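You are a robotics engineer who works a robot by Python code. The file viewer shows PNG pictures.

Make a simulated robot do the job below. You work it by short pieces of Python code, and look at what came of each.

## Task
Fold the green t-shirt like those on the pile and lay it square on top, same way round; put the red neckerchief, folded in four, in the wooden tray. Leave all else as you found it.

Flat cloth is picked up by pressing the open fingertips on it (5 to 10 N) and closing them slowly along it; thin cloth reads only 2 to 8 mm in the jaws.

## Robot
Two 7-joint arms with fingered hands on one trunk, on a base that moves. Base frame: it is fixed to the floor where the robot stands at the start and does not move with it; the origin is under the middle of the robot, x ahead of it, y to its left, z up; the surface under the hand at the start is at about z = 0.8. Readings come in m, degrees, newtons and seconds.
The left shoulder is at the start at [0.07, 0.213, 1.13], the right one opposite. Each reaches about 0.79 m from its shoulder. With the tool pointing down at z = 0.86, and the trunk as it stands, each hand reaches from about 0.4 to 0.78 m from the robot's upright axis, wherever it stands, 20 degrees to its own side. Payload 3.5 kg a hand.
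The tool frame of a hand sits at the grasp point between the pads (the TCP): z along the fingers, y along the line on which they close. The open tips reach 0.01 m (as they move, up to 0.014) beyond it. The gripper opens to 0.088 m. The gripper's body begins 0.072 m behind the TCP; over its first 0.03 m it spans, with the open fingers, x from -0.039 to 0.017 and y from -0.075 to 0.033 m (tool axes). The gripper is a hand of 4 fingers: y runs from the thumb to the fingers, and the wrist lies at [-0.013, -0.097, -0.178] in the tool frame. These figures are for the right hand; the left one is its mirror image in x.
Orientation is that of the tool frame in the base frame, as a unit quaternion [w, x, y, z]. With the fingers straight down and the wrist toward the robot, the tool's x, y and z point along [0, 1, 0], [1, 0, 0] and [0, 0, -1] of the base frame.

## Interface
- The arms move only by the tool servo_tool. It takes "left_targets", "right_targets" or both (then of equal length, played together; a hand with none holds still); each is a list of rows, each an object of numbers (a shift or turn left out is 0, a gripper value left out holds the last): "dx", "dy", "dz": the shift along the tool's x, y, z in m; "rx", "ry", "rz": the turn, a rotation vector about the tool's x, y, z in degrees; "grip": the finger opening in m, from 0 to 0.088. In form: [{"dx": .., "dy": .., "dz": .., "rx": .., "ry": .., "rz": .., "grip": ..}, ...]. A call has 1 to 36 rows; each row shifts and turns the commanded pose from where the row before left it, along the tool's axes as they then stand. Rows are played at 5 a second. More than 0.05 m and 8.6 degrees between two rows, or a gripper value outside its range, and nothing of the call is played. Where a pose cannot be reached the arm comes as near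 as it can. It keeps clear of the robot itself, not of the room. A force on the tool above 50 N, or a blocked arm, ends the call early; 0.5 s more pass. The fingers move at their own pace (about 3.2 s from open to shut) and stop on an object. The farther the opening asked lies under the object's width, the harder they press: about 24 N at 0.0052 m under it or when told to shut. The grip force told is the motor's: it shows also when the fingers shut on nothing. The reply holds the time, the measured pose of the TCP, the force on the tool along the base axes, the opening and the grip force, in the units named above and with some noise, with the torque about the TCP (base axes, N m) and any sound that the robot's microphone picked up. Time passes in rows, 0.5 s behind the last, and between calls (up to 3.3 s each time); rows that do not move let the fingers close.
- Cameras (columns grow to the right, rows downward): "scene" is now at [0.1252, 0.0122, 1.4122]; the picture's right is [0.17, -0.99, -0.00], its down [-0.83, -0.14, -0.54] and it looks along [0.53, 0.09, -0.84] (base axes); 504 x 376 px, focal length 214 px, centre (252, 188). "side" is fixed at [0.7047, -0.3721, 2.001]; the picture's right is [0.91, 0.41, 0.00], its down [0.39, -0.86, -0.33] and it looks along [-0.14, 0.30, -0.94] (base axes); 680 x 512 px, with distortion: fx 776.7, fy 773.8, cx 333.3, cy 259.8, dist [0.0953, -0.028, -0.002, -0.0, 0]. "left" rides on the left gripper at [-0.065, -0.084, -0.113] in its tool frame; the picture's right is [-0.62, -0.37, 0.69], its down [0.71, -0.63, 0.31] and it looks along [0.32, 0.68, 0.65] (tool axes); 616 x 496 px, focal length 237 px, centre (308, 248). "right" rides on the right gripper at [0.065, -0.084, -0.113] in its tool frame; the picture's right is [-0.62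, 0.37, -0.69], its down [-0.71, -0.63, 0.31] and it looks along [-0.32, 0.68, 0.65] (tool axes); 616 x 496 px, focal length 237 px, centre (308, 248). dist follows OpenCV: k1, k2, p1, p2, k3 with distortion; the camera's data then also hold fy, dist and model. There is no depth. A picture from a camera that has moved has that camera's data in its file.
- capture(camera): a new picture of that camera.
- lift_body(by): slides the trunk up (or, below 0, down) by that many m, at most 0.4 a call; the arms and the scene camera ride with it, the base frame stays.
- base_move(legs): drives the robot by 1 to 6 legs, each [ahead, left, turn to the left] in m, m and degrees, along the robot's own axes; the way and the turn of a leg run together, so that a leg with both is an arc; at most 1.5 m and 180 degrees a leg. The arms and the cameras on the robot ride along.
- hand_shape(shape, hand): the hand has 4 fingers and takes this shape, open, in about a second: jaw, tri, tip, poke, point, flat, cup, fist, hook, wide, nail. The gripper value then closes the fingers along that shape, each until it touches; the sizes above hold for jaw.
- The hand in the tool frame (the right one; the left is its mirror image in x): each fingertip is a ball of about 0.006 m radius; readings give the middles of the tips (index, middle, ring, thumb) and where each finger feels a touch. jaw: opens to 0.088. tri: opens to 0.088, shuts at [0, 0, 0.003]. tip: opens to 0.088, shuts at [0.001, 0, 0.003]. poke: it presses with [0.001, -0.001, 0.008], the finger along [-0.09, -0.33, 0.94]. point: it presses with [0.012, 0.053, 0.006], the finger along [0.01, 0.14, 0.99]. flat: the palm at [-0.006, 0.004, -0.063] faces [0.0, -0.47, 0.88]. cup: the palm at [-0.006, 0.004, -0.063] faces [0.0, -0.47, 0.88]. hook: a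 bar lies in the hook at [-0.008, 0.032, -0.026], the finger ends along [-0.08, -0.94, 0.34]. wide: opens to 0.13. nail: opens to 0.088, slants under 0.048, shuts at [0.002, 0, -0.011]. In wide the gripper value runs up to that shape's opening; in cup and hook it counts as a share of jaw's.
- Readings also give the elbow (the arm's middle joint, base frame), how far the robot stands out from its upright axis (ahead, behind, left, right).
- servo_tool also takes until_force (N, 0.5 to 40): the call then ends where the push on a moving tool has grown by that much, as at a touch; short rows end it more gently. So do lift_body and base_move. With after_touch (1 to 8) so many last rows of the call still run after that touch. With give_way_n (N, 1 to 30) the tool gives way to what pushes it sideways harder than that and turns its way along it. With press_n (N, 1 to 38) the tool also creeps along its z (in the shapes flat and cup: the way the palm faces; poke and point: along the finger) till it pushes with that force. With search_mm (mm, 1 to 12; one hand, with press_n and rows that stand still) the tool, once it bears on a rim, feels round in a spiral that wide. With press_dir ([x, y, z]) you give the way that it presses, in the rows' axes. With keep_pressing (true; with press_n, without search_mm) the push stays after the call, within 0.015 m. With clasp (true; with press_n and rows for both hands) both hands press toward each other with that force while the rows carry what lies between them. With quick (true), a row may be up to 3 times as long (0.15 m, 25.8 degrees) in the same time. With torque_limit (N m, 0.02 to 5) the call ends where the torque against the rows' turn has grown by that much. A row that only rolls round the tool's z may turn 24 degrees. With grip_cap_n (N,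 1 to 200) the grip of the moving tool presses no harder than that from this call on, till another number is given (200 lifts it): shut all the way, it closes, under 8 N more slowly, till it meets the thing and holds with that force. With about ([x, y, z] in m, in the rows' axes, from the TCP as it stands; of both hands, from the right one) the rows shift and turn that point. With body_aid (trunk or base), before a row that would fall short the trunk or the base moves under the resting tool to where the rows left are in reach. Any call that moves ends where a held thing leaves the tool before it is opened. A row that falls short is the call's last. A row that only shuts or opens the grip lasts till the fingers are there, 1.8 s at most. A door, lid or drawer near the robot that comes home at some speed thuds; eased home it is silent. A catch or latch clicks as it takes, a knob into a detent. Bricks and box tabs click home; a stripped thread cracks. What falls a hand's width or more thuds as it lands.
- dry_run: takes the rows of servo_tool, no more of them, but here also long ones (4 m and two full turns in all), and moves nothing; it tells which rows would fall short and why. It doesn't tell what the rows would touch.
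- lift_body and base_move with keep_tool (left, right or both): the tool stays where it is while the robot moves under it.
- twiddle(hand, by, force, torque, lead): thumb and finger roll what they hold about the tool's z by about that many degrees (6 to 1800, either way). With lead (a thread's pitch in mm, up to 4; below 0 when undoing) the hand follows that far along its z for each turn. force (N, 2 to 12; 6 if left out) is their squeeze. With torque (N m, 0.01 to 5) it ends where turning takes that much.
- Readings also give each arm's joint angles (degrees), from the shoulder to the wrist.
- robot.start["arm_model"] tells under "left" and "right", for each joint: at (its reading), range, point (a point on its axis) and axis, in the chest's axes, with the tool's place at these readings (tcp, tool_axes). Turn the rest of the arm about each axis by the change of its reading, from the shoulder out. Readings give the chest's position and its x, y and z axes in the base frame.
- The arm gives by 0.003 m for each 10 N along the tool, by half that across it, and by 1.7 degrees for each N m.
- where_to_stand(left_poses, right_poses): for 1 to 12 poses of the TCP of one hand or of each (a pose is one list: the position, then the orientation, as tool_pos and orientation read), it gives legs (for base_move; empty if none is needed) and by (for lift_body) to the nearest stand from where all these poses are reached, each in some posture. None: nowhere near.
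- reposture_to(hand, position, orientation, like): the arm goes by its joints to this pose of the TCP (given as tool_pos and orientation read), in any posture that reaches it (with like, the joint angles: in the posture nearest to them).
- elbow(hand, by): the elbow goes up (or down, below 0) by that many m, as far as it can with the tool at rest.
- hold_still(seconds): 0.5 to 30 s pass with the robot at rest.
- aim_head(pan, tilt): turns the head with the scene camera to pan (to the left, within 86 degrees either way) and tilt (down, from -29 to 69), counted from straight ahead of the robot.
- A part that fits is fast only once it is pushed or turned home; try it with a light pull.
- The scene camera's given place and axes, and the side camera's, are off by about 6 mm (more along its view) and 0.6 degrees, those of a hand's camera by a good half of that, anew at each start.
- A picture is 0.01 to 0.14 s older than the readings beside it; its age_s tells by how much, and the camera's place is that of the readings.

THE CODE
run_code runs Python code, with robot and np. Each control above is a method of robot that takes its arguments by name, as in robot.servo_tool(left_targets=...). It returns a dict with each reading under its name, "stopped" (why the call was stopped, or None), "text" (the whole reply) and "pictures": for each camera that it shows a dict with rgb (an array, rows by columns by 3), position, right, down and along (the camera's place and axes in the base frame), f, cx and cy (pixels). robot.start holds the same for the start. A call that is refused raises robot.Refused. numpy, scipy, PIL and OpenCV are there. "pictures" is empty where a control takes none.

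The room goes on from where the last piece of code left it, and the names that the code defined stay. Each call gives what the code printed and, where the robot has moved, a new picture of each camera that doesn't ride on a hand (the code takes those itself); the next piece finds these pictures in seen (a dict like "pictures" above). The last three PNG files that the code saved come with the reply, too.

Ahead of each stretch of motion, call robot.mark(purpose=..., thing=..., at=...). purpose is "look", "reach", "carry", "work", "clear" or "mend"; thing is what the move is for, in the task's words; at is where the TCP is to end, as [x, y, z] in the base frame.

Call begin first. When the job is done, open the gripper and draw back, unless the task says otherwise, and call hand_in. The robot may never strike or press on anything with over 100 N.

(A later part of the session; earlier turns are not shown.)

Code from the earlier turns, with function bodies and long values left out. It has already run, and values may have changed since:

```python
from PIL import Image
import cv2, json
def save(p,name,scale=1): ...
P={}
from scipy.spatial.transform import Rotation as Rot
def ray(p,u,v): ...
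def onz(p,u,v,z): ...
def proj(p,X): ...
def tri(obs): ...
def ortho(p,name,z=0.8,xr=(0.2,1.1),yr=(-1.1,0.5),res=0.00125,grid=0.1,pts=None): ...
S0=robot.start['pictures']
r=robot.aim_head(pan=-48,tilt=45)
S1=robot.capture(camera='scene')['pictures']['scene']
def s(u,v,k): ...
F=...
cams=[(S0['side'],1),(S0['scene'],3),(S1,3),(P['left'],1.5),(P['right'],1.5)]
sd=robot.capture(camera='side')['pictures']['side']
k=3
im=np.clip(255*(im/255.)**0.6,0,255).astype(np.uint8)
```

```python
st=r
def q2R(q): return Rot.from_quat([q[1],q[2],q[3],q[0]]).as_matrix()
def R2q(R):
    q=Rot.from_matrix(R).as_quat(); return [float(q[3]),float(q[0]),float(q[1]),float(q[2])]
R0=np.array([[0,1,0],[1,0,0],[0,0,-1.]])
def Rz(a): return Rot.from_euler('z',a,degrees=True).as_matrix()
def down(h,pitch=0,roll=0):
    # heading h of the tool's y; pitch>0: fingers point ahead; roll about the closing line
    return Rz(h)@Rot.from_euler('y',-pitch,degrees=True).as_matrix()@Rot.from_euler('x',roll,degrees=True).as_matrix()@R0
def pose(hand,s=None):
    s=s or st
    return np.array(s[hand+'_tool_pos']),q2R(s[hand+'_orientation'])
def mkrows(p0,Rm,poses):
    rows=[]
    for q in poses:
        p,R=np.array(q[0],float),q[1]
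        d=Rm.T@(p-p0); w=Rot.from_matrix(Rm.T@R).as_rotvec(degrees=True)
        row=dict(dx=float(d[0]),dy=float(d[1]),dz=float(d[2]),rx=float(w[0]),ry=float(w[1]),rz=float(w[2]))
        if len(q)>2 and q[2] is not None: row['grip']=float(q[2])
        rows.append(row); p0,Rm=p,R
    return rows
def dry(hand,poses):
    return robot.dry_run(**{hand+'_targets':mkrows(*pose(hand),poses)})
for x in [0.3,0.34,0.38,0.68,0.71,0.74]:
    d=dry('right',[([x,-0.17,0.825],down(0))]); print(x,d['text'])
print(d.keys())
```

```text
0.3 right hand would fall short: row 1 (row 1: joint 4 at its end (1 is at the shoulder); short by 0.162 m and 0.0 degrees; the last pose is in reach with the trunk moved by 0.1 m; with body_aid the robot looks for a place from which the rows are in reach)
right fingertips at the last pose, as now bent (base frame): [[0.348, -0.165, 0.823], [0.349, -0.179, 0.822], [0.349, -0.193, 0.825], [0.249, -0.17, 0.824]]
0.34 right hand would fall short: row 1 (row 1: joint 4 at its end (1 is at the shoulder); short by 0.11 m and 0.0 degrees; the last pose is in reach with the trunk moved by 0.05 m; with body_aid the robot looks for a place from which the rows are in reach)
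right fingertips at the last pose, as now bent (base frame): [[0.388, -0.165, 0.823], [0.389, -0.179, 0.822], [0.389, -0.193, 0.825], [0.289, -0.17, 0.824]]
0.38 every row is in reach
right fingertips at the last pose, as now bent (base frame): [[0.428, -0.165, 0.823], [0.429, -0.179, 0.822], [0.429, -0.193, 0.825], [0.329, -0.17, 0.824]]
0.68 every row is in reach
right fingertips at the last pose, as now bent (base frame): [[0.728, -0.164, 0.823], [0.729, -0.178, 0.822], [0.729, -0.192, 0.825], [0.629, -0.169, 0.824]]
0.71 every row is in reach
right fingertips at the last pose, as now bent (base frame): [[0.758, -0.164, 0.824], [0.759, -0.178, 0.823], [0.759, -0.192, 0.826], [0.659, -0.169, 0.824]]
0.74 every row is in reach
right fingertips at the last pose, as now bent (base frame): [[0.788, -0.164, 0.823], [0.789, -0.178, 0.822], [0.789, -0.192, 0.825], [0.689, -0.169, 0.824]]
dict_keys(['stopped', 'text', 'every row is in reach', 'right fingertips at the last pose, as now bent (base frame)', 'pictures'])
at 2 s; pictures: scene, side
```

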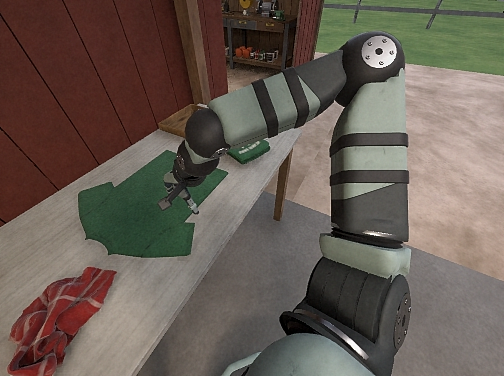

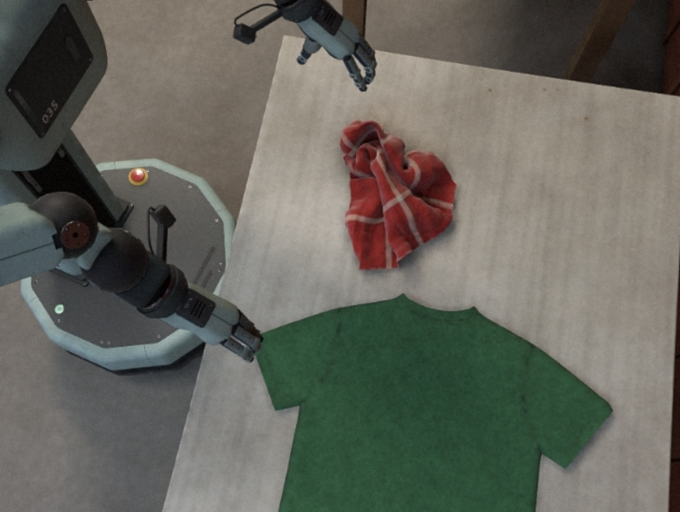

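```python
from scipy.optimize import least_squares
AM=robot.start['arm_model']
def fk(hand,q,links=False):
    m=AM[hand]; Rm=np.eye(3); t=np.zeros(3); pts=[]
    for i in range(7):
        a=np.array(m['axis'][i]);a=a/np.linalg.norm(a);pt=np.array(m['point'][i])
        pts.append(Rm@pt+t)
        Ri=Rot.from_rotvec(a*np.radians(q[i]-m['at'][i])).as_matrix()
        t=Rm@(pt-Ri@pt)+t; Rm=Rm@Ri
    p=Rm@np.array(m['tcp'])+t; R=Rm@np.array(m['tool_axes']).T
    return (p,R,pts) if links else (p,R)
def ik(hand,p,R,q0=None,margin=3):
    m=AM[hand]; lo=np.array(m['range'])[:,0]+margin; hi=np.array(m['range'])[:,1]-margin
    q0=np.clip(np.array(q0 if q0 is not None else m['at'],float),lo+.01,hi-.01)
    def f(q):
        pp,RR=fk(hand,q); return np.r_[(pp-p)*1000,Rot.from_matrix(RR@R.T).as_rotvec(degrees=True)*3,(q-q0)*0.004]
    s_=least_squares(f,q0,bounds=(lo,hi),max_nfev=60)
    return s_.x,np.linalg.norm(s_.fun[:3]),np.linalg.norm(s_.fun[3:6])/3
for x in [0.76,0.78]:
    d=dry('right',[([x,-0.17,0.825],down(0))]); print(x,d['text'].split('\n')[0])
for x in [0.36,0.5,0.72,0.75]:
    q,e,a=ik('right',np.array([x,-0.17,0.825-1.13]),down(0)); print(x,np.round(q),round(e,1),round(a,1))
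# table edges from side camera
for z in (0.81,0.82):
    A=onz(S0['side'],284,36,z);B=onz(S0['side'],162,511,z);C=onz(S0['side'],679,97,z)
    print(A,B,C,np.degrees(np.arctan2(*(A-B)[[1,0]]))-90,np.degrees(np.arctan2(*(C-A)[[1,0]])))
```

```text
0.76 right hand would fall short: row 1 (row 1: the arm is stretched; short by 0.017 m and 0.0 degrees; the last pose is in reach with the trunk moved by -0.1 m; with body_aid the robot looks for a place from which the rows are in reach)
0.78 right hand would fall short: row 1 (row 1: the arm is stretched; short by 0.036 m and 0.0 degrees; no clear posture reaches the last pose from here; it does with the base 0.1 m ahead and 0.0 to the left; with body_aid the robot looks for a place from which the rows are in reach)
0.36 [ 95.  39.  65. 141.  81.  48.  13.] 9.4 2.0
0.5 [116.  28.  37. 115.  37.  30. -13.] 0.0 0.0
0.72 [ 95.   4.  29.  38.  24. -16. -26.] 0.0 0.0
0.75 [ 83.  -3.  -3.  11.  -0. -33.   5.] 4.9 1.4
[0.2786934  0.36002589 0.81      ] [ 0.46659754 -0.44509673  0.81      ] [0.95258792 0.52115407 0.81      ] 13.136869953715262 13.446965819598432
[0.28227028 0.35387874 0.82      ] [ 0.46859672 -0.44448382  0.82      ] [0.95050658 0.51365404 0.82      ] 13.136869953715262 13.44696581959843
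at 2 s; pictures: scene, side
```

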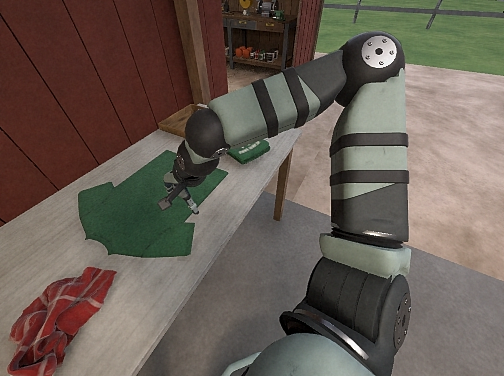

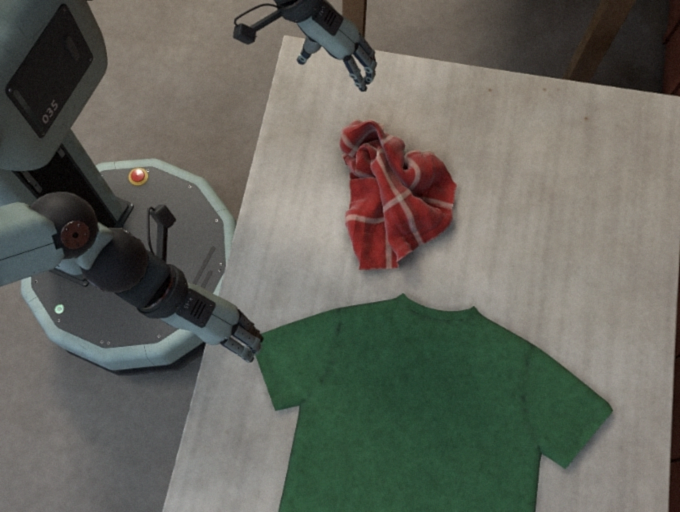

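```python
TH=13.2; O=np.array([0.28,0.358]); U=Rz(TH)[:2,0]; V=Rz(TH)[:2,1]
def W(u,v,z=None):
    q=O+u*U+v*V
    return q if z is None else np.r_[q,z]
def T(p): d=np.array(p[:2])-O; return np.array([d@U,d@V])
def leg_to(xy,h,s=None):
    s=s or st
    x,y,h0=s['robot x, y, heading']; dh=h-h0
    d=Rz(-(h0+dh/2))[:2,:2]@(np.array(xy)-[x,y])
    a=np.radians(dh)/2
    if abs(a)>1e-4: d=d*a/np.sin(a)
    return [float(d[0]),float(d[1]),float(dh)]
def torth(p,name,z=0.815,ur=(-0.05,0.8),vr=(-1.5,0.05),res=0.001,grid=0.1,pts=None,gain=1):
    us=np.arange(ur[1],ur[0],-res); vs=np.arange(vr[1],vr[0],-res)
    Vv,Uu=np.meshgrid(vs,us); X=O[0]+Uu*U[0]+Vv*V[0]; Y=O[1]+Uu*U[1]+Vv*V[1]
    a,b=proj(p,np.stack([X,Y,np.full_like(X,z)],-1))
    im=cv2.remap(p['rgb'],a.astype(np.float32),b.astype(np.float32),cv2.INTER_CUBIC)
    raw=im.copy()
    if gain!=1: im=np.clip(255*(im/255.)**(1/gain),0,255).astype(np.uint8)
    if grid:
        ov=im.copy()
        gu=np.arange(np.ceil(ur[0]/grid-1e-6)*grid,ur[1]+1e-6,grid); gv=np.arange(np.ceil(vr[0]/grid-1e-6)*grid,vr[1]+1e-6,grid)
        for x in gu: rr=int(round((ur[1]-x)/res)); cv2.line(ov,(0,rr),(im.shape[1],rr),(255,255,0),1)
        for y in gv: c=int(round((vr[1]-y)/res)); cv2.line(ov,(c,0),(c,im.shape[0]),(255,255,0),1)
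        im=cv2.addWeighted(im,0.78,ov,0.22,0)
        for x in gu: rr=int(round((ur[1]-x)/res)); cv2.putText(im,'%.2f'%x,(2,rr-2),0,0.42,(255,255,0),1)
        for y in gv: c=int(round((vr[1]-y)/res)); cv2.putText(im,'%.2f'%y,(c+2,12),0,0.42,(255,255,0),1)
    if pts is not None:
        for q in pts: cv2.circle(im,(int(round((vr[1]-q[1])/res)),int(round((ur[1]-q[0])/res))),4,(0,255,255),1)
    if name: Image.fromarray(im).save(name)
    return im
def cap(c): return robot.capture(camera=c)['pictures'][c]
def show(s=None):
    s=s or st
    print('t',s['time'],'stopped',s['stopped'],'base',np.round(T(s['robot x, y, heading']),3),round(s['robot x, y, heading'][2]-TH,1),'chest z',s['chest position'][2])
    for h in ('left','right'):
        p,R=pose(h,s); print(h,np.round(T(p),4),'z',p[2],'head',round(np.degrees(np.arctan2(R[1,1],R[0,1]))-TH,1),'tilt',round(np.degrees(np.arccos(np.clip(-R[2,2],-1,1))),1),'F',s[h+'_ft_force'],'gap',s[h+'_finger_gap'],'gf',s[h+'_grasp_force'],'q',s[h+'_joint angles'])
g=W(-0.12,-0.76); leg=leg_to(g,TH); print(g,leg)
robot.mark(purpose='reach',thing='green t-shirt',at=[float(x) for x in W(0.35,-0.967,1.024)])
st=robot.aim_head(pan=-18,tilt=60)
st=robot.base_move(legs=[leg]); show(); print(st['text'])
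S2=cap('scene'); save(S2,'a.png',3); torth(S2,'b.png')
R2=cap('right'); save(R2,'c.png',1.5)
```

```text
[ 0.33671719 -0.40932207] [0.28797208417754777, -0.4428170003770194, 13.5]
t 6.5 stopped None base [-0.114 -0.753] 1.4 chest z 1.1296
left [ 0.3229 -0.5392] z 1.0123 head 1.0 tilt 0.4 F [0.0, -0.2, 0.0] gap 0.0877 gf 0.0 q [151.6, 44.1, 45.0, 133.6, 58.0, 4.7, -9.2]
right [ 0.3641 -0.9505] z 1.0234 head 1.1 tilt 0.2 F [0.4, -0.6, -0.2] gap 0.0877 gf 0.0 q [151.0, 40.7, 42.9, 126.2, 54.9, 2.6, -12.7]
time: 6.5
left_tool_pos: [0.7175, -0.0932, 1.0123]
left_orientation: [-0.001, 0.614, 0.789, -0.003]
left_ft_force: [0.0, -0.2, 0.0]
left_torque: [0.05, -0.01, 0.01]
left_finger_gap: 0.0877
left_grasp_force: 0.0
left_shape: jaw
left_fingertips: [[-0.005, 0.0497, 0.0017], [0.0083, 0.0493, 0.0031], [0.0224, 0.0496, -0.0002], [-0.0003, -0.0496, 0.0009]]
left_joint angles: [151.6, 44.1, 45.0, 133.6, 58.0, 4.7, -9.2]
left_elbow: [0.428, 0.0371, 1.3189]
right_tool_pos: [0.8515, -0.4843, 1.0234]
right_orientation: [0.001, 0.614, 0.79, 0.001]
right_ft_force: [0.4, -0.6, -0.2]
right_torque: [0.07, 0.04, 0.06]
right_finger_gap: 0.0877
right_grasp_force: 0.0
right_shape: jaw
right_fingertips: [[0.0057, 0.0491, 0.0021], [-0.0093, 0.0498, 0.0027], [-0.0226, 0.0501, 0.0001], [-0.0003, -0.0494, 0.0013]]
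right_joint angles: [151.0, 40.7, 42.9, 126.2, 54.9, 2.6, -12.7]
right_elbow: [0.6361, -0.73, 1.3261]
trunk travel left (down, up): [-0.693, 0.147]
robot x, y, heading: [0.3413, -0.4007, 14.6]
stands out: [0.54, 0.26, 0.48, 0.47]
chest position: [0.3441, -0.4024, 1.1296]
chest axes: [[0.9676, 0.2524, -0.0031], [-0.2524, 0.9676, 0.0004], [0.0031, 0.0003, 1.0]]
head pan, tilt: [-18.0, 60.0]
at 7 s; pictures: scene, side, a.png, b.png, c.png
```

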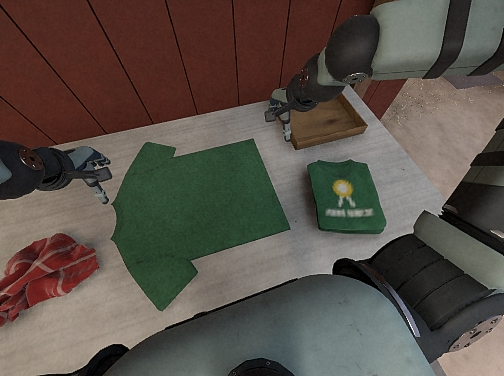

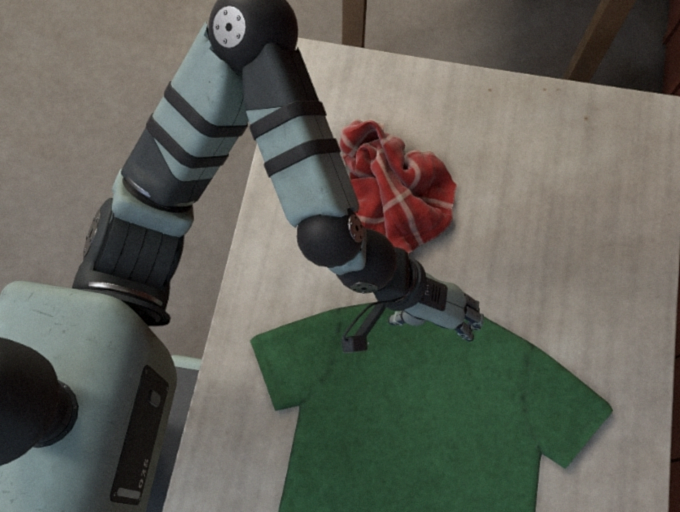

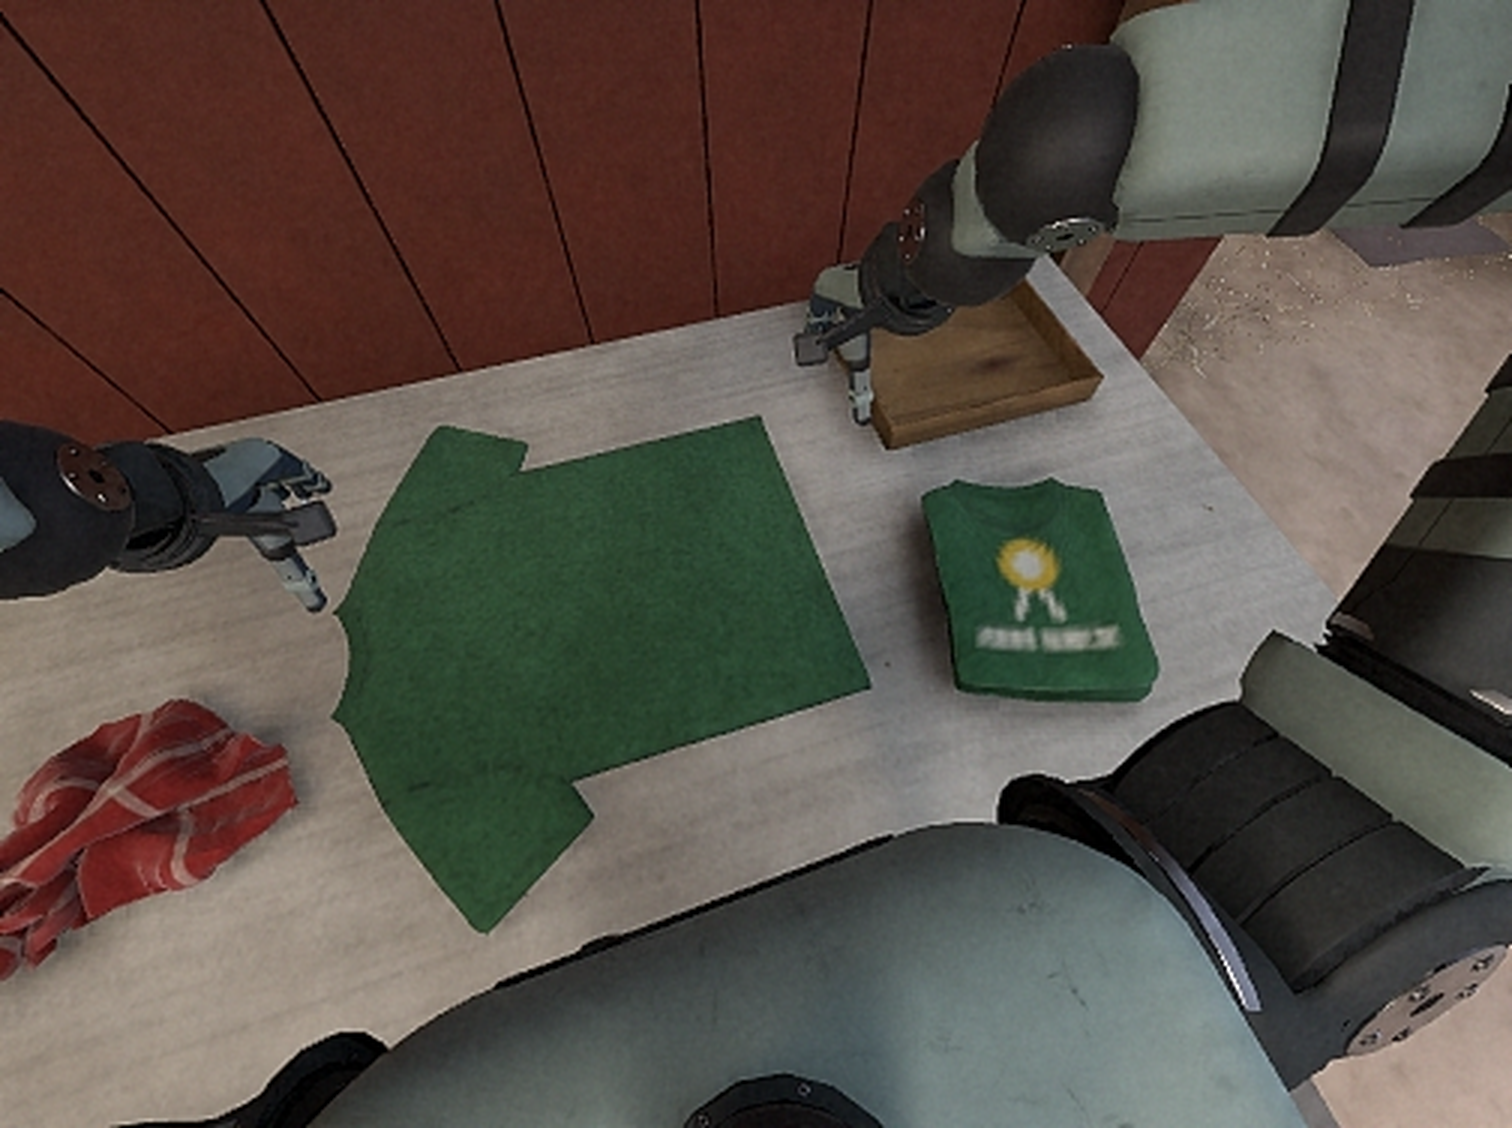

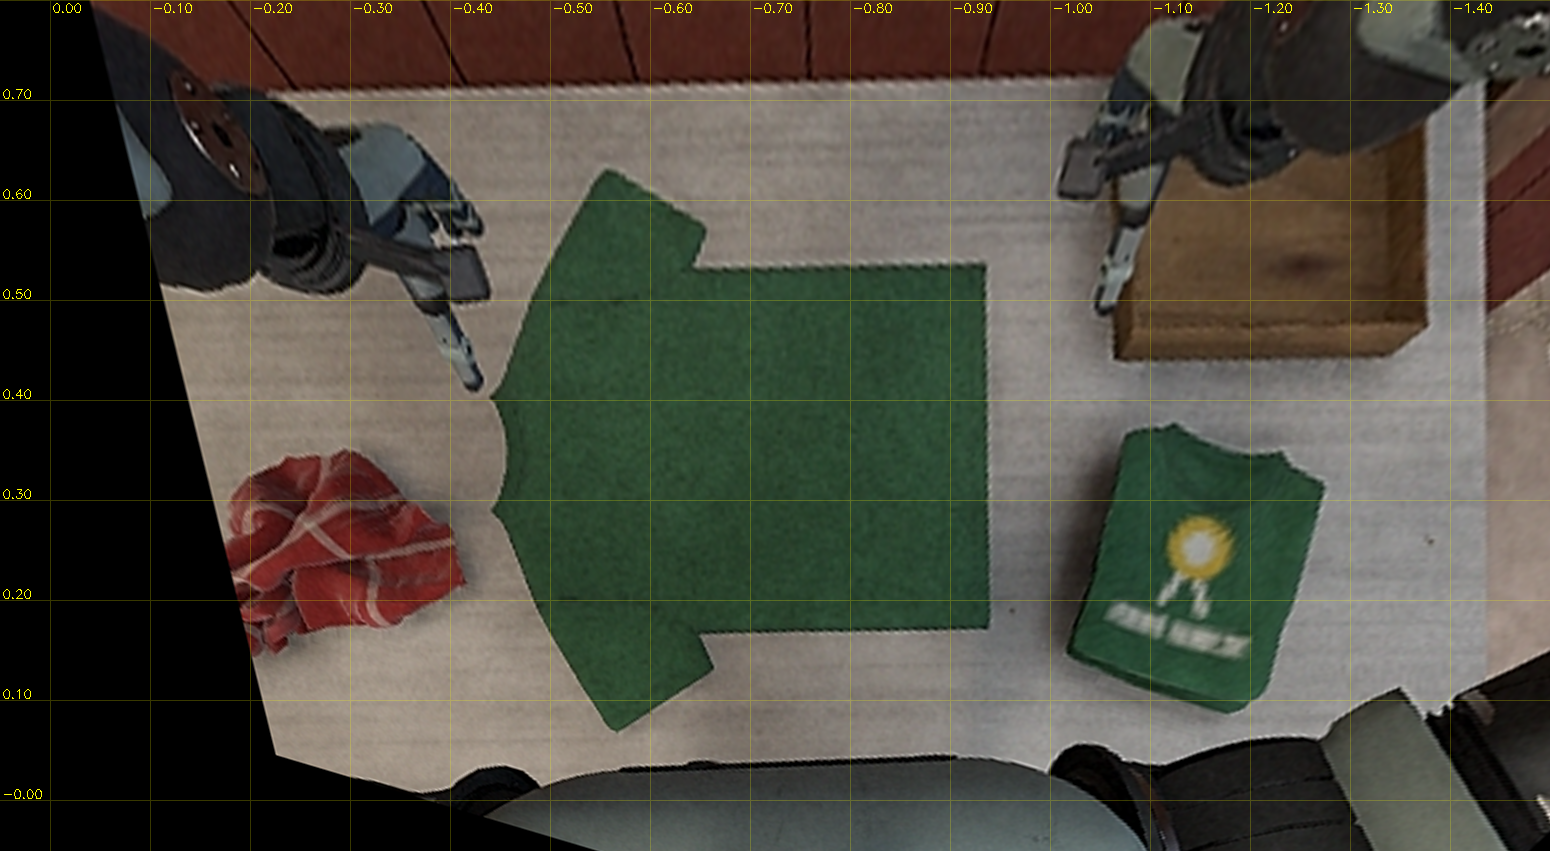

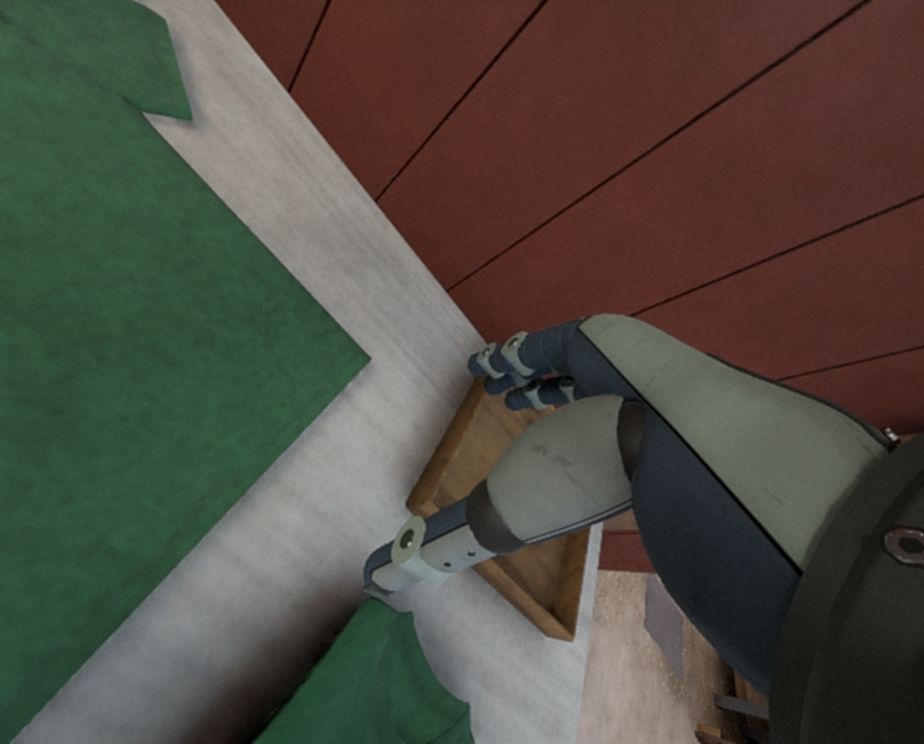

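```python
def capavg(c,n=6):
    ps=[cap(c) for _ in range(n)]
    p=dict(ps[-1]); p['rgb']=np.clip(np.mean([q['rgb'].astype(float) for q in ps],0)+0.5,0,255).astype(np.uint8); return p
def crop(p,box,k,name,gain=1.0):
    x0,y0,x1,y1=box
    im=cv2.resize(p['rgb'][y0:y1,x0:x1],None,fx=k,fy=k,interpolation=cv2.INTER_CUBIC)
    if gain!=1: im=np.clip(255*(im/255.)**(1/gain),0,255).astype(np.uint8)
    if name: Image.fromarray(im).save(name)
    return im
S2=capavg('scene'); D2=capavg('side'); L2=capavg('left'); R2=capavg('right')
crop(S2,(290,145,400,245),9,'a.png',1.4)
torth(S2,'b.png',z=0.845,ur=(0.03,0.43),vr=(-1.33,-0.93),res=0.0005,grid=0.05,gain=1.4)
save(L2,'c.png',1.5)
```

```text
at 7 s; pictures: a.png, b.png, c.png
```

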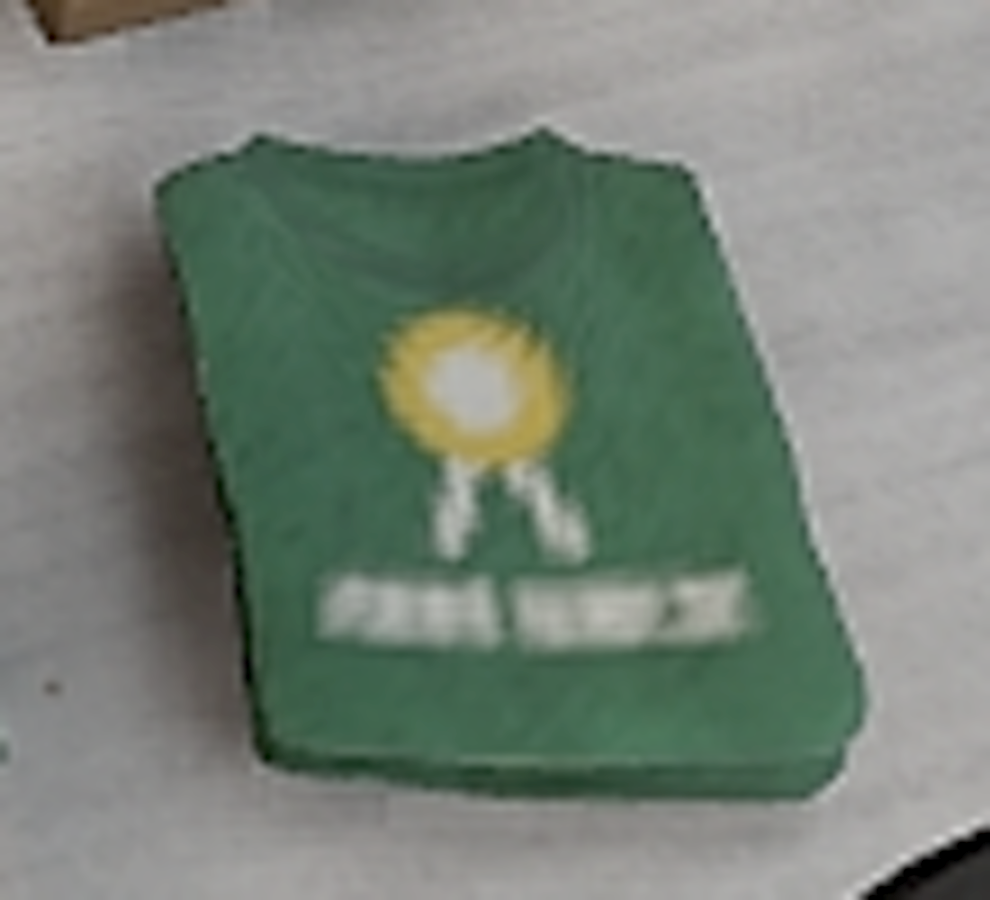

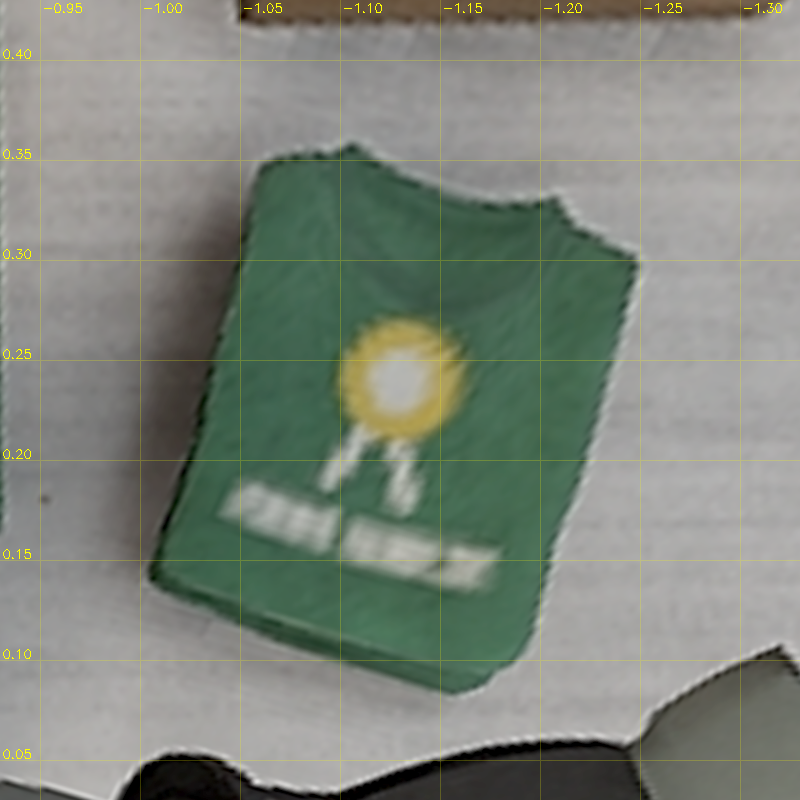

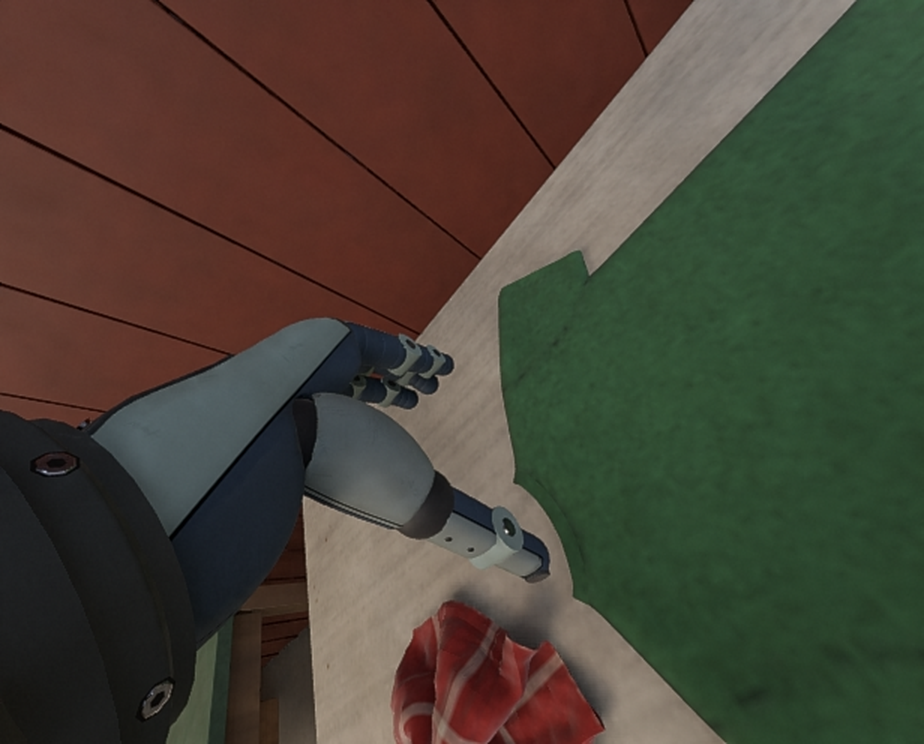

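```python
OBS=[]
def add(cam,p,k,d):
    for n,q in d.items(): OBS.append((cam,p,n,s(*q,k)))
add('side',S0['side'],1,dict(ncol=(404,293),fcol=(475,306),fsl=(566,467),fpit=(542,454),npit=(299,406),nsl=(275,410),ntip=(250,339)))
add('scene',S0['scene'],3,dict(ncol=(838,458),fcol=(828,392),fsl=(960,304),fpit=(957,323),npit=(1034,532),nsl=(1056,556),fhem=(1157,315),nhem=(1281,513),ntip=(984,612)))
add('scene',S1,3,dict(ncol=(325,765),fcol=(256,717),fsl=(335,546),fpit=(342,561),npit=(553,666),nsl=(584,670),fhem=(500,450),nhem=(686,518),ntip=(573,767)))
add('scene',S2,3,dict(ncol=(332,717),fcol=(334,613),fsl=(527,443),fpit=(522,471),npit=(571,782),nsl=(594,817),fhem=(761,416),nhem=(871,686),ntip=(486,935)))
add('left',P['left'],1.5,dict(ncol=(650,197),fcol=(571,188),fsl=(577,47),fpit=(590,53)))
add('left',L2,1.5,dict(fcol=(514,482),ncol=(573,597),fsl=(581,251),fpit=(589,277)))
add('right',P['right'],1.5,dict(ncol=(245,203),fcol=(301,155),fsl=(461,220),fpit=(450,226),npit=(367,414),nsl=(367,450),ntip=(232,467)))
add('right',R2,1.5,dict(fhem=(371,358),fsl=(192,121),fpit=(143,113)))
CN=['side','scene','left','right']; CAL={c:np.zeros(6) for c in CN}
def cor(p,c6):
    B=np.array([p['right'],p['down'],p['along']]).T
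    B2=B@Rot.from_rotvec(np.radians(c6[:3])).as_matrix()
    q=dict(p); q['position']=np.array(p['position'])+B@c6[3:]*0.001; q['right'],q['down'],q['along']=B2.T; return q
names=sorted({o[2] for o in OBS})
def solve(zfix=None):
    x0=np.r_[np.zeros(24),0.815,np.concatenate([onz(S2,*[o[3] for o in OBS if o[2]==n and o[1] is S2][0],0.815)[:2] for n in names])]
    def f(x):
        res=[]
        for cam,p,n,q in OBS:
            i=CN.index(cam); j=names.index(n)
            u,v=proj(cor(p,x[6*i:6*i+6]),np.r_[x[25+2*j:27+2*j],x[24]])
            res+= [(u-q[0])/0.7,(v-q[1])/0.7]
        for i,c in enumerate(CN):
            k=1 if i<2 else 0.65
            res+=list(x[6*i:6*i+3]/(0.5*k))+list(x[6*i+3:6*i+6]/(np.array([4,4,7])*k))
        if zfix: res.append((x[24]-zfix)/0.002)
        return np.array(res,float)
    so=least_squares(f,x0,x_scale=np.r_[np.ones(24),np.ones(len(x0)-24)*0.001]); x=so.x
    print('rms',np.sqrt(np.mean(so.fun[:2*len(OBS)]**2))*0.7,'z',x[24])
    for i,c in enumerate(CN): CAL[c]=x[6*i:6*i+6]; print(c,np.round(CAL[c],2))
    FP={n:T(x[25+2*j:27+2*j]) for j,n in enumerate(names)}
    for n in names: print(n,np.round(FP[n],4))
    return FP
FP=solve()
torth(cor(S2,CAL['scene']),'a.png',z=0.812,ur=(0,0.7),vr=(-1.0,-0.35),res=0.0007,grid=0.05,pts=FP.values(),gain=1.3)
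```

```text
rms 0.36422386512350013 z 0.8038496500990973
side [-0.13 -0.05  0.03 -0.    0.3   0.75]
scene [-0.75  0.19  0.56 -3.78  3.69  2.37]
left [-0.04 -0.03 -0.52  0.41 -4.1  -2.63]
right [-0.25 -0.58  0.26 -1.61 -2.7   2.12]
fcol [ 0.4026 -0.4343]
fhem [ 0.5254 -0.9328]
fpit [ 0.5288 -0.6409]
fsl [ 0.5647 -0.6545]
ncol [ 0.2882 -0.4337]
nhem [ 0.1652 -0.934 ]
npit [ 0.1604 -0.6417]
nsl [ 0.1257 -0.6557]
ntip [ 0.0623 -0.5557]
at 7 s; pictures: a.png
```

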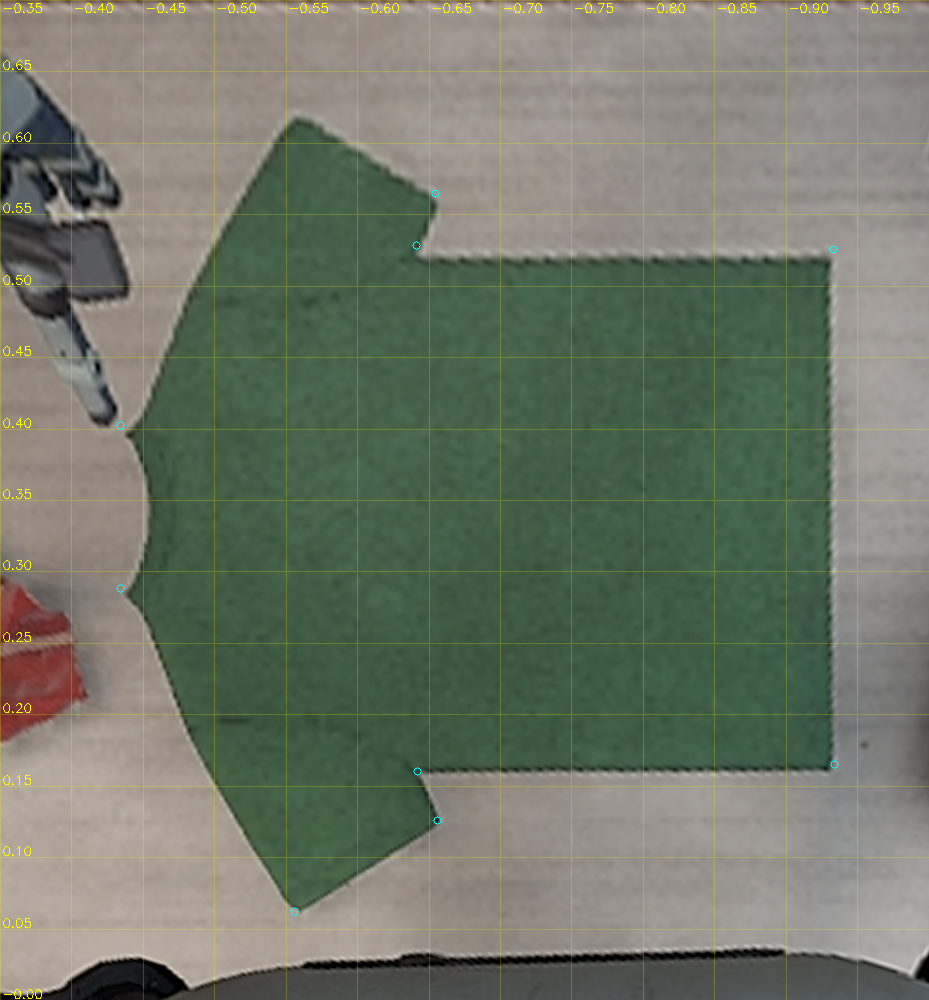

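```python
def C(p,c): return cor(p,CAL[c])
for n,obs in {'textL':[(C(S2,'scene'),*s(977,637,3)),(C(S1,'scene'),*s(715,458,3)),(C(S0['scene'],'scene'),*s(1389,486,3)),(C(P['right'],'right'),*s(597,533,1.5))],
 'textR':[(C(S2,'scene'),*s(1123,635,3)),(C(S1,'scene'),*s(779,427,3)),(C(P['right'],'right'),*s(634,585,1.5))],
 'colR':[(C(S2,'scene'),*s(1051,478,3)),(C(R2,'right'),*s(469,703,1.5))],
 'colL':[(C(S2,'scene'),*s(957,479,3)),(C(R2,'right'),*s(413,612,1.5))]}.items():
    X,e=tri(obs); print(n,np.round(T(X),4),round(X[2],4),e)
a=torth(C(S2,'scene'),None,z=0.83,ur=(0.03,0.43),vr=(-1.33,-0.93),res=0.0006,grid=0.05,gain=1.4)
b=torth(C(R2,'right'),None,z=0.83,ur=(0.03,0.43),vr=(-1.33,-0.93),res=0.0006,grid=0.05,gain=1.4)
Image.fromarray(np.hstack([a,b])).save('a.png')
crop(R2,(130,360,360,496),5,'b.png',1.6)
crop(S1,(215,125,285,175),12,'c.png',1.4)
```

```text
textL [ 0.1682 -1.0331] 0.8454 [0.002, 0.0044, 0.0032, 0.0037]
textR [ 0.1311 -1.1719] 0.8343 [0.0028, 0.0048, 0.004]
colR [ 0.3193 -1.2048] 0.8332 [0.0001, 0.0001]
colL [ 0.348  -1.1048] 0.8348 [0.0005, 0.0005]
at 7 s; pictures: a.png, b.png, c.png
```

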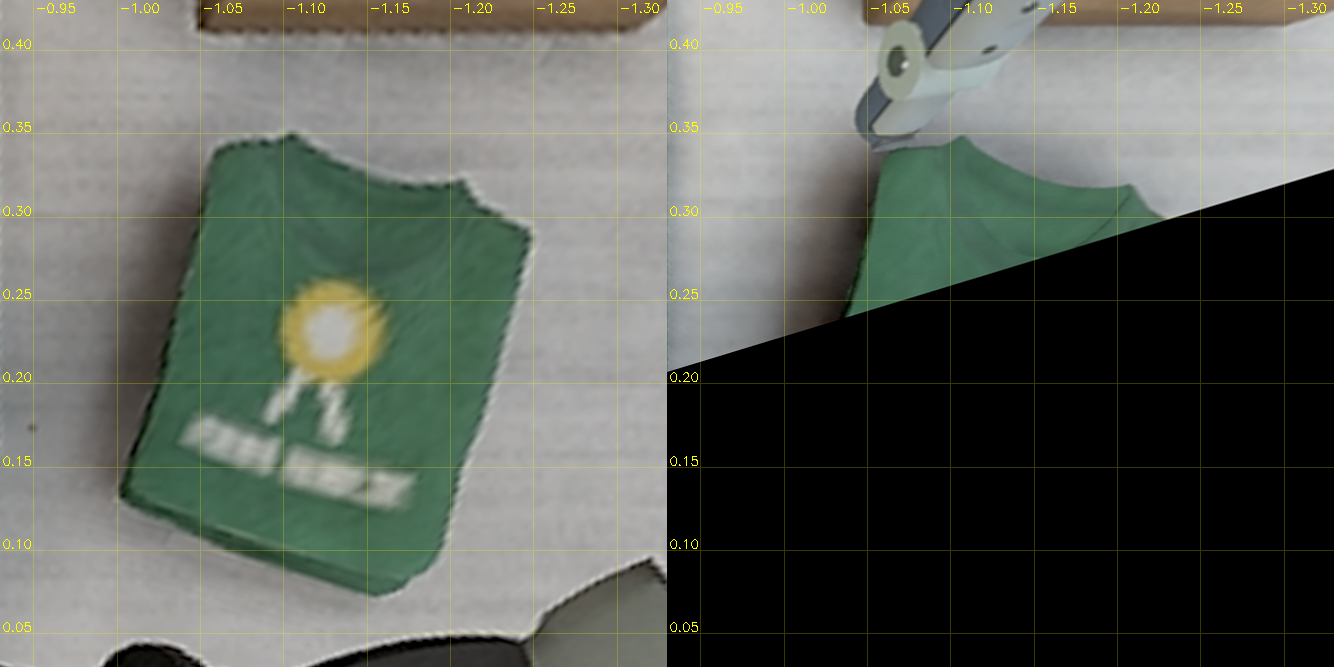

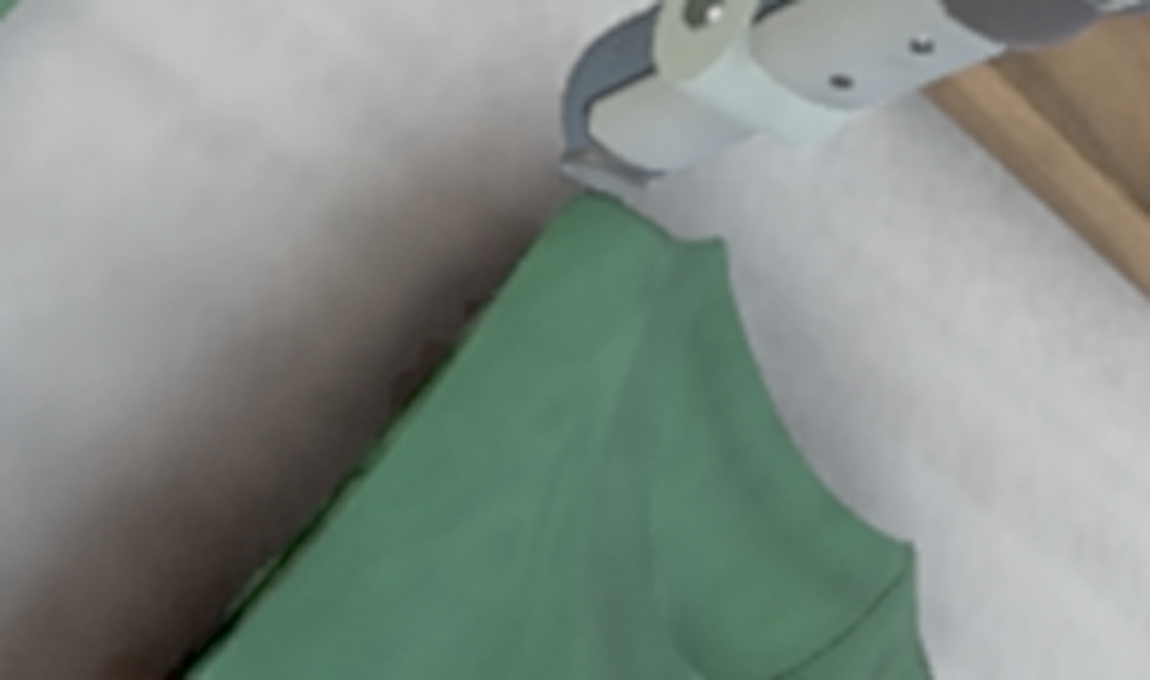

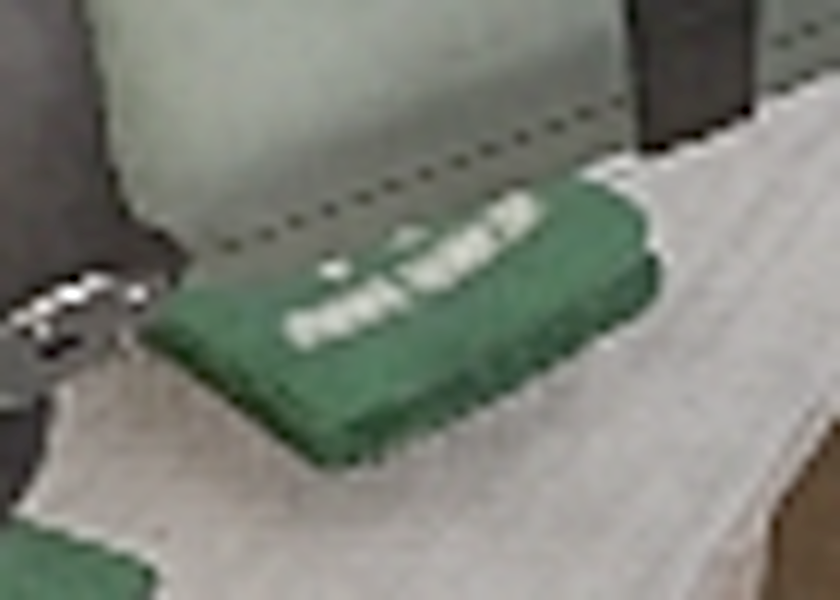

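```python
from scipy.spatial.transform import Slerp
from scipy.interpolate import PchipInterpolator, CubicSpline
def D(h=0,pitch=0,roll=0): return down(TH+h,pitch,roll)
def spline(p0,R0_,wps,n,g0=None,ease=True):
    # wps: list of (pos,R,grip or None); n rows; smooth through the waypoints
    Ps=np.array([p0]+[w[0] for w in wps],float); Rs=Rot.from_matrix(np.array([R0_]+[w[1] for w in wps]))
    seg=np.maximum(np.linalg.norm(np.diff(Ps,axis=0),axis=1),np.degrees((Rs[:-1].inv()*Rs[1:]).magnitude())*0.05/8.6)+1e-5
    t=np.r_[0,np.cumsum(seg)]; t/=t[-1]
    f=PchipInterpolator(t,Ps,axis=0); sl=Slerp(t,Rs)
    k=np.arange(1,n+1)/n
    if ease: k=0.45*k+0.55*(3*k**2-2*k**3)
    k=np.clip(k,0,1)
    gs=[g0]
    for w in wps: gs.append(w[2] if len(w)>2 and w[2] is not None else gs[-1])
    out=[]
    for a in k:
        i=min(np.searchsorted(t,a-1e-9),len(wps)); out.append((f(a),sl(a).as_matrix(),gs[max(i,1)]))
    return out
def okrows(rows,step,ang=8.0): return all(np.linalg.norm([r_['dx'],r_['dy'],r_['dz']])<=step and np.linalg.norm([r_['rx'],r_['ry'],r_['rz']])<=ang for r_ in rows)
def plan(left=None,right=None,step=0.045,nmin=2,ease=True):
    for n in range(nmin,37):
        kw={}
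        for h,w in (('left',left),('right',right)):
            if w: kw[h+'_targets']=mkrows(*pose(h),spline(*pose(h),w,n,ease=ease))
        if all(okrows(v,step) for v in kw.values()): return kw
    raise ValueError('too long')
def check(kw):
    t=robot.dry_run(**kw)['text']; ok='fall short' not in t
    if not ok: print(t)
    return ok
def run(kw,**k):
    global st
    st=robot.servo_tool(**kw,**k); show(); return st
def go(left=None,right=None,step=0.045,nmin=2,**k):
    kw=plan(left,right,step,nmin)
    if not check(kw): raise ValueError('out of reach')
    return run(kw,**k)
def mark(purpose,thing,at): robot.mark(purpose=purpose,thing=thing,at=[round(float(x),4) for x in at])
ZT=0.80
mark('reach','green t-shirt',W(0.583,-0.568,0.81))
go(left=[(W(0.55,-0.565,0.90),D(),0.038),(W(0.583,-0.568,0.832),D(),0.038)],
   right=[(W(0.48,-0.915,0.90),D(),0.032),(W(0.496,-0.903,0.832),D(),0.032)])
print(st['left_fingertips'],st['right_fingertips'])
def tips(h,s_=None):
    s_=s_ or st; p,R=pose(h,s_); return np.array([p+R@np.array(t) for t in s_[h+'_fingertips']])
def handview(h,name,k=1.5,drop=None,gain=1.3):
    p=C(cap(h),h); im=crop(p,(0,0,616,496),k,None,gain)
    if drop is not None:
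        for t in tips(h):
            u,v=proj(p,[t[0],t[1],drop]); cv2.circle(im,(int((u+.5)*k),int((v+.5)*k)),4,(255,255,0),1)
    Image.fromarray(im).save(name); return p
L3=handview('left','a.png',drop=0.803);R3=handview('right','b.png',drop=0.803)
```

```text
t 9.6 stopped None base [-0.113 -0.753] 1.4 chest z 1.1302
left [ 0.5826 -0.5681] z 0.8323 head -0.1 tilt 0.1 F [0.2, -0.2, 0.2] gap 0.0374 gf 0.1 q [100.0, 11.6, 39.9, 54.0, 29.1, -4.7, -33.3]
right [ 0.495  -0.9019] z 0.8332 head 0.0 tilt 0.1 F [0.2, -0.2, 0.1] gap 0.0326 gf 0.1 q [111.2, 20.5, 39.3, 89.8, 34.3, 15.3, -20.2]
[[-0.0054, 0.0249, 0.003], [0.009, 0.0245, 0.003], [0.0232, 0.0249, 0.0001], [-0.0003, -0.0259, 0.0028]] [[0.0046, 0.0218, 0.0031], [-0.009, 0.0214, 0.003], [-0.023, 0.0221, 0.0008], [-0.0004, -0.0228, 0.0016]]
at 10 s; pictures: scene, side, a.png, b.png
```

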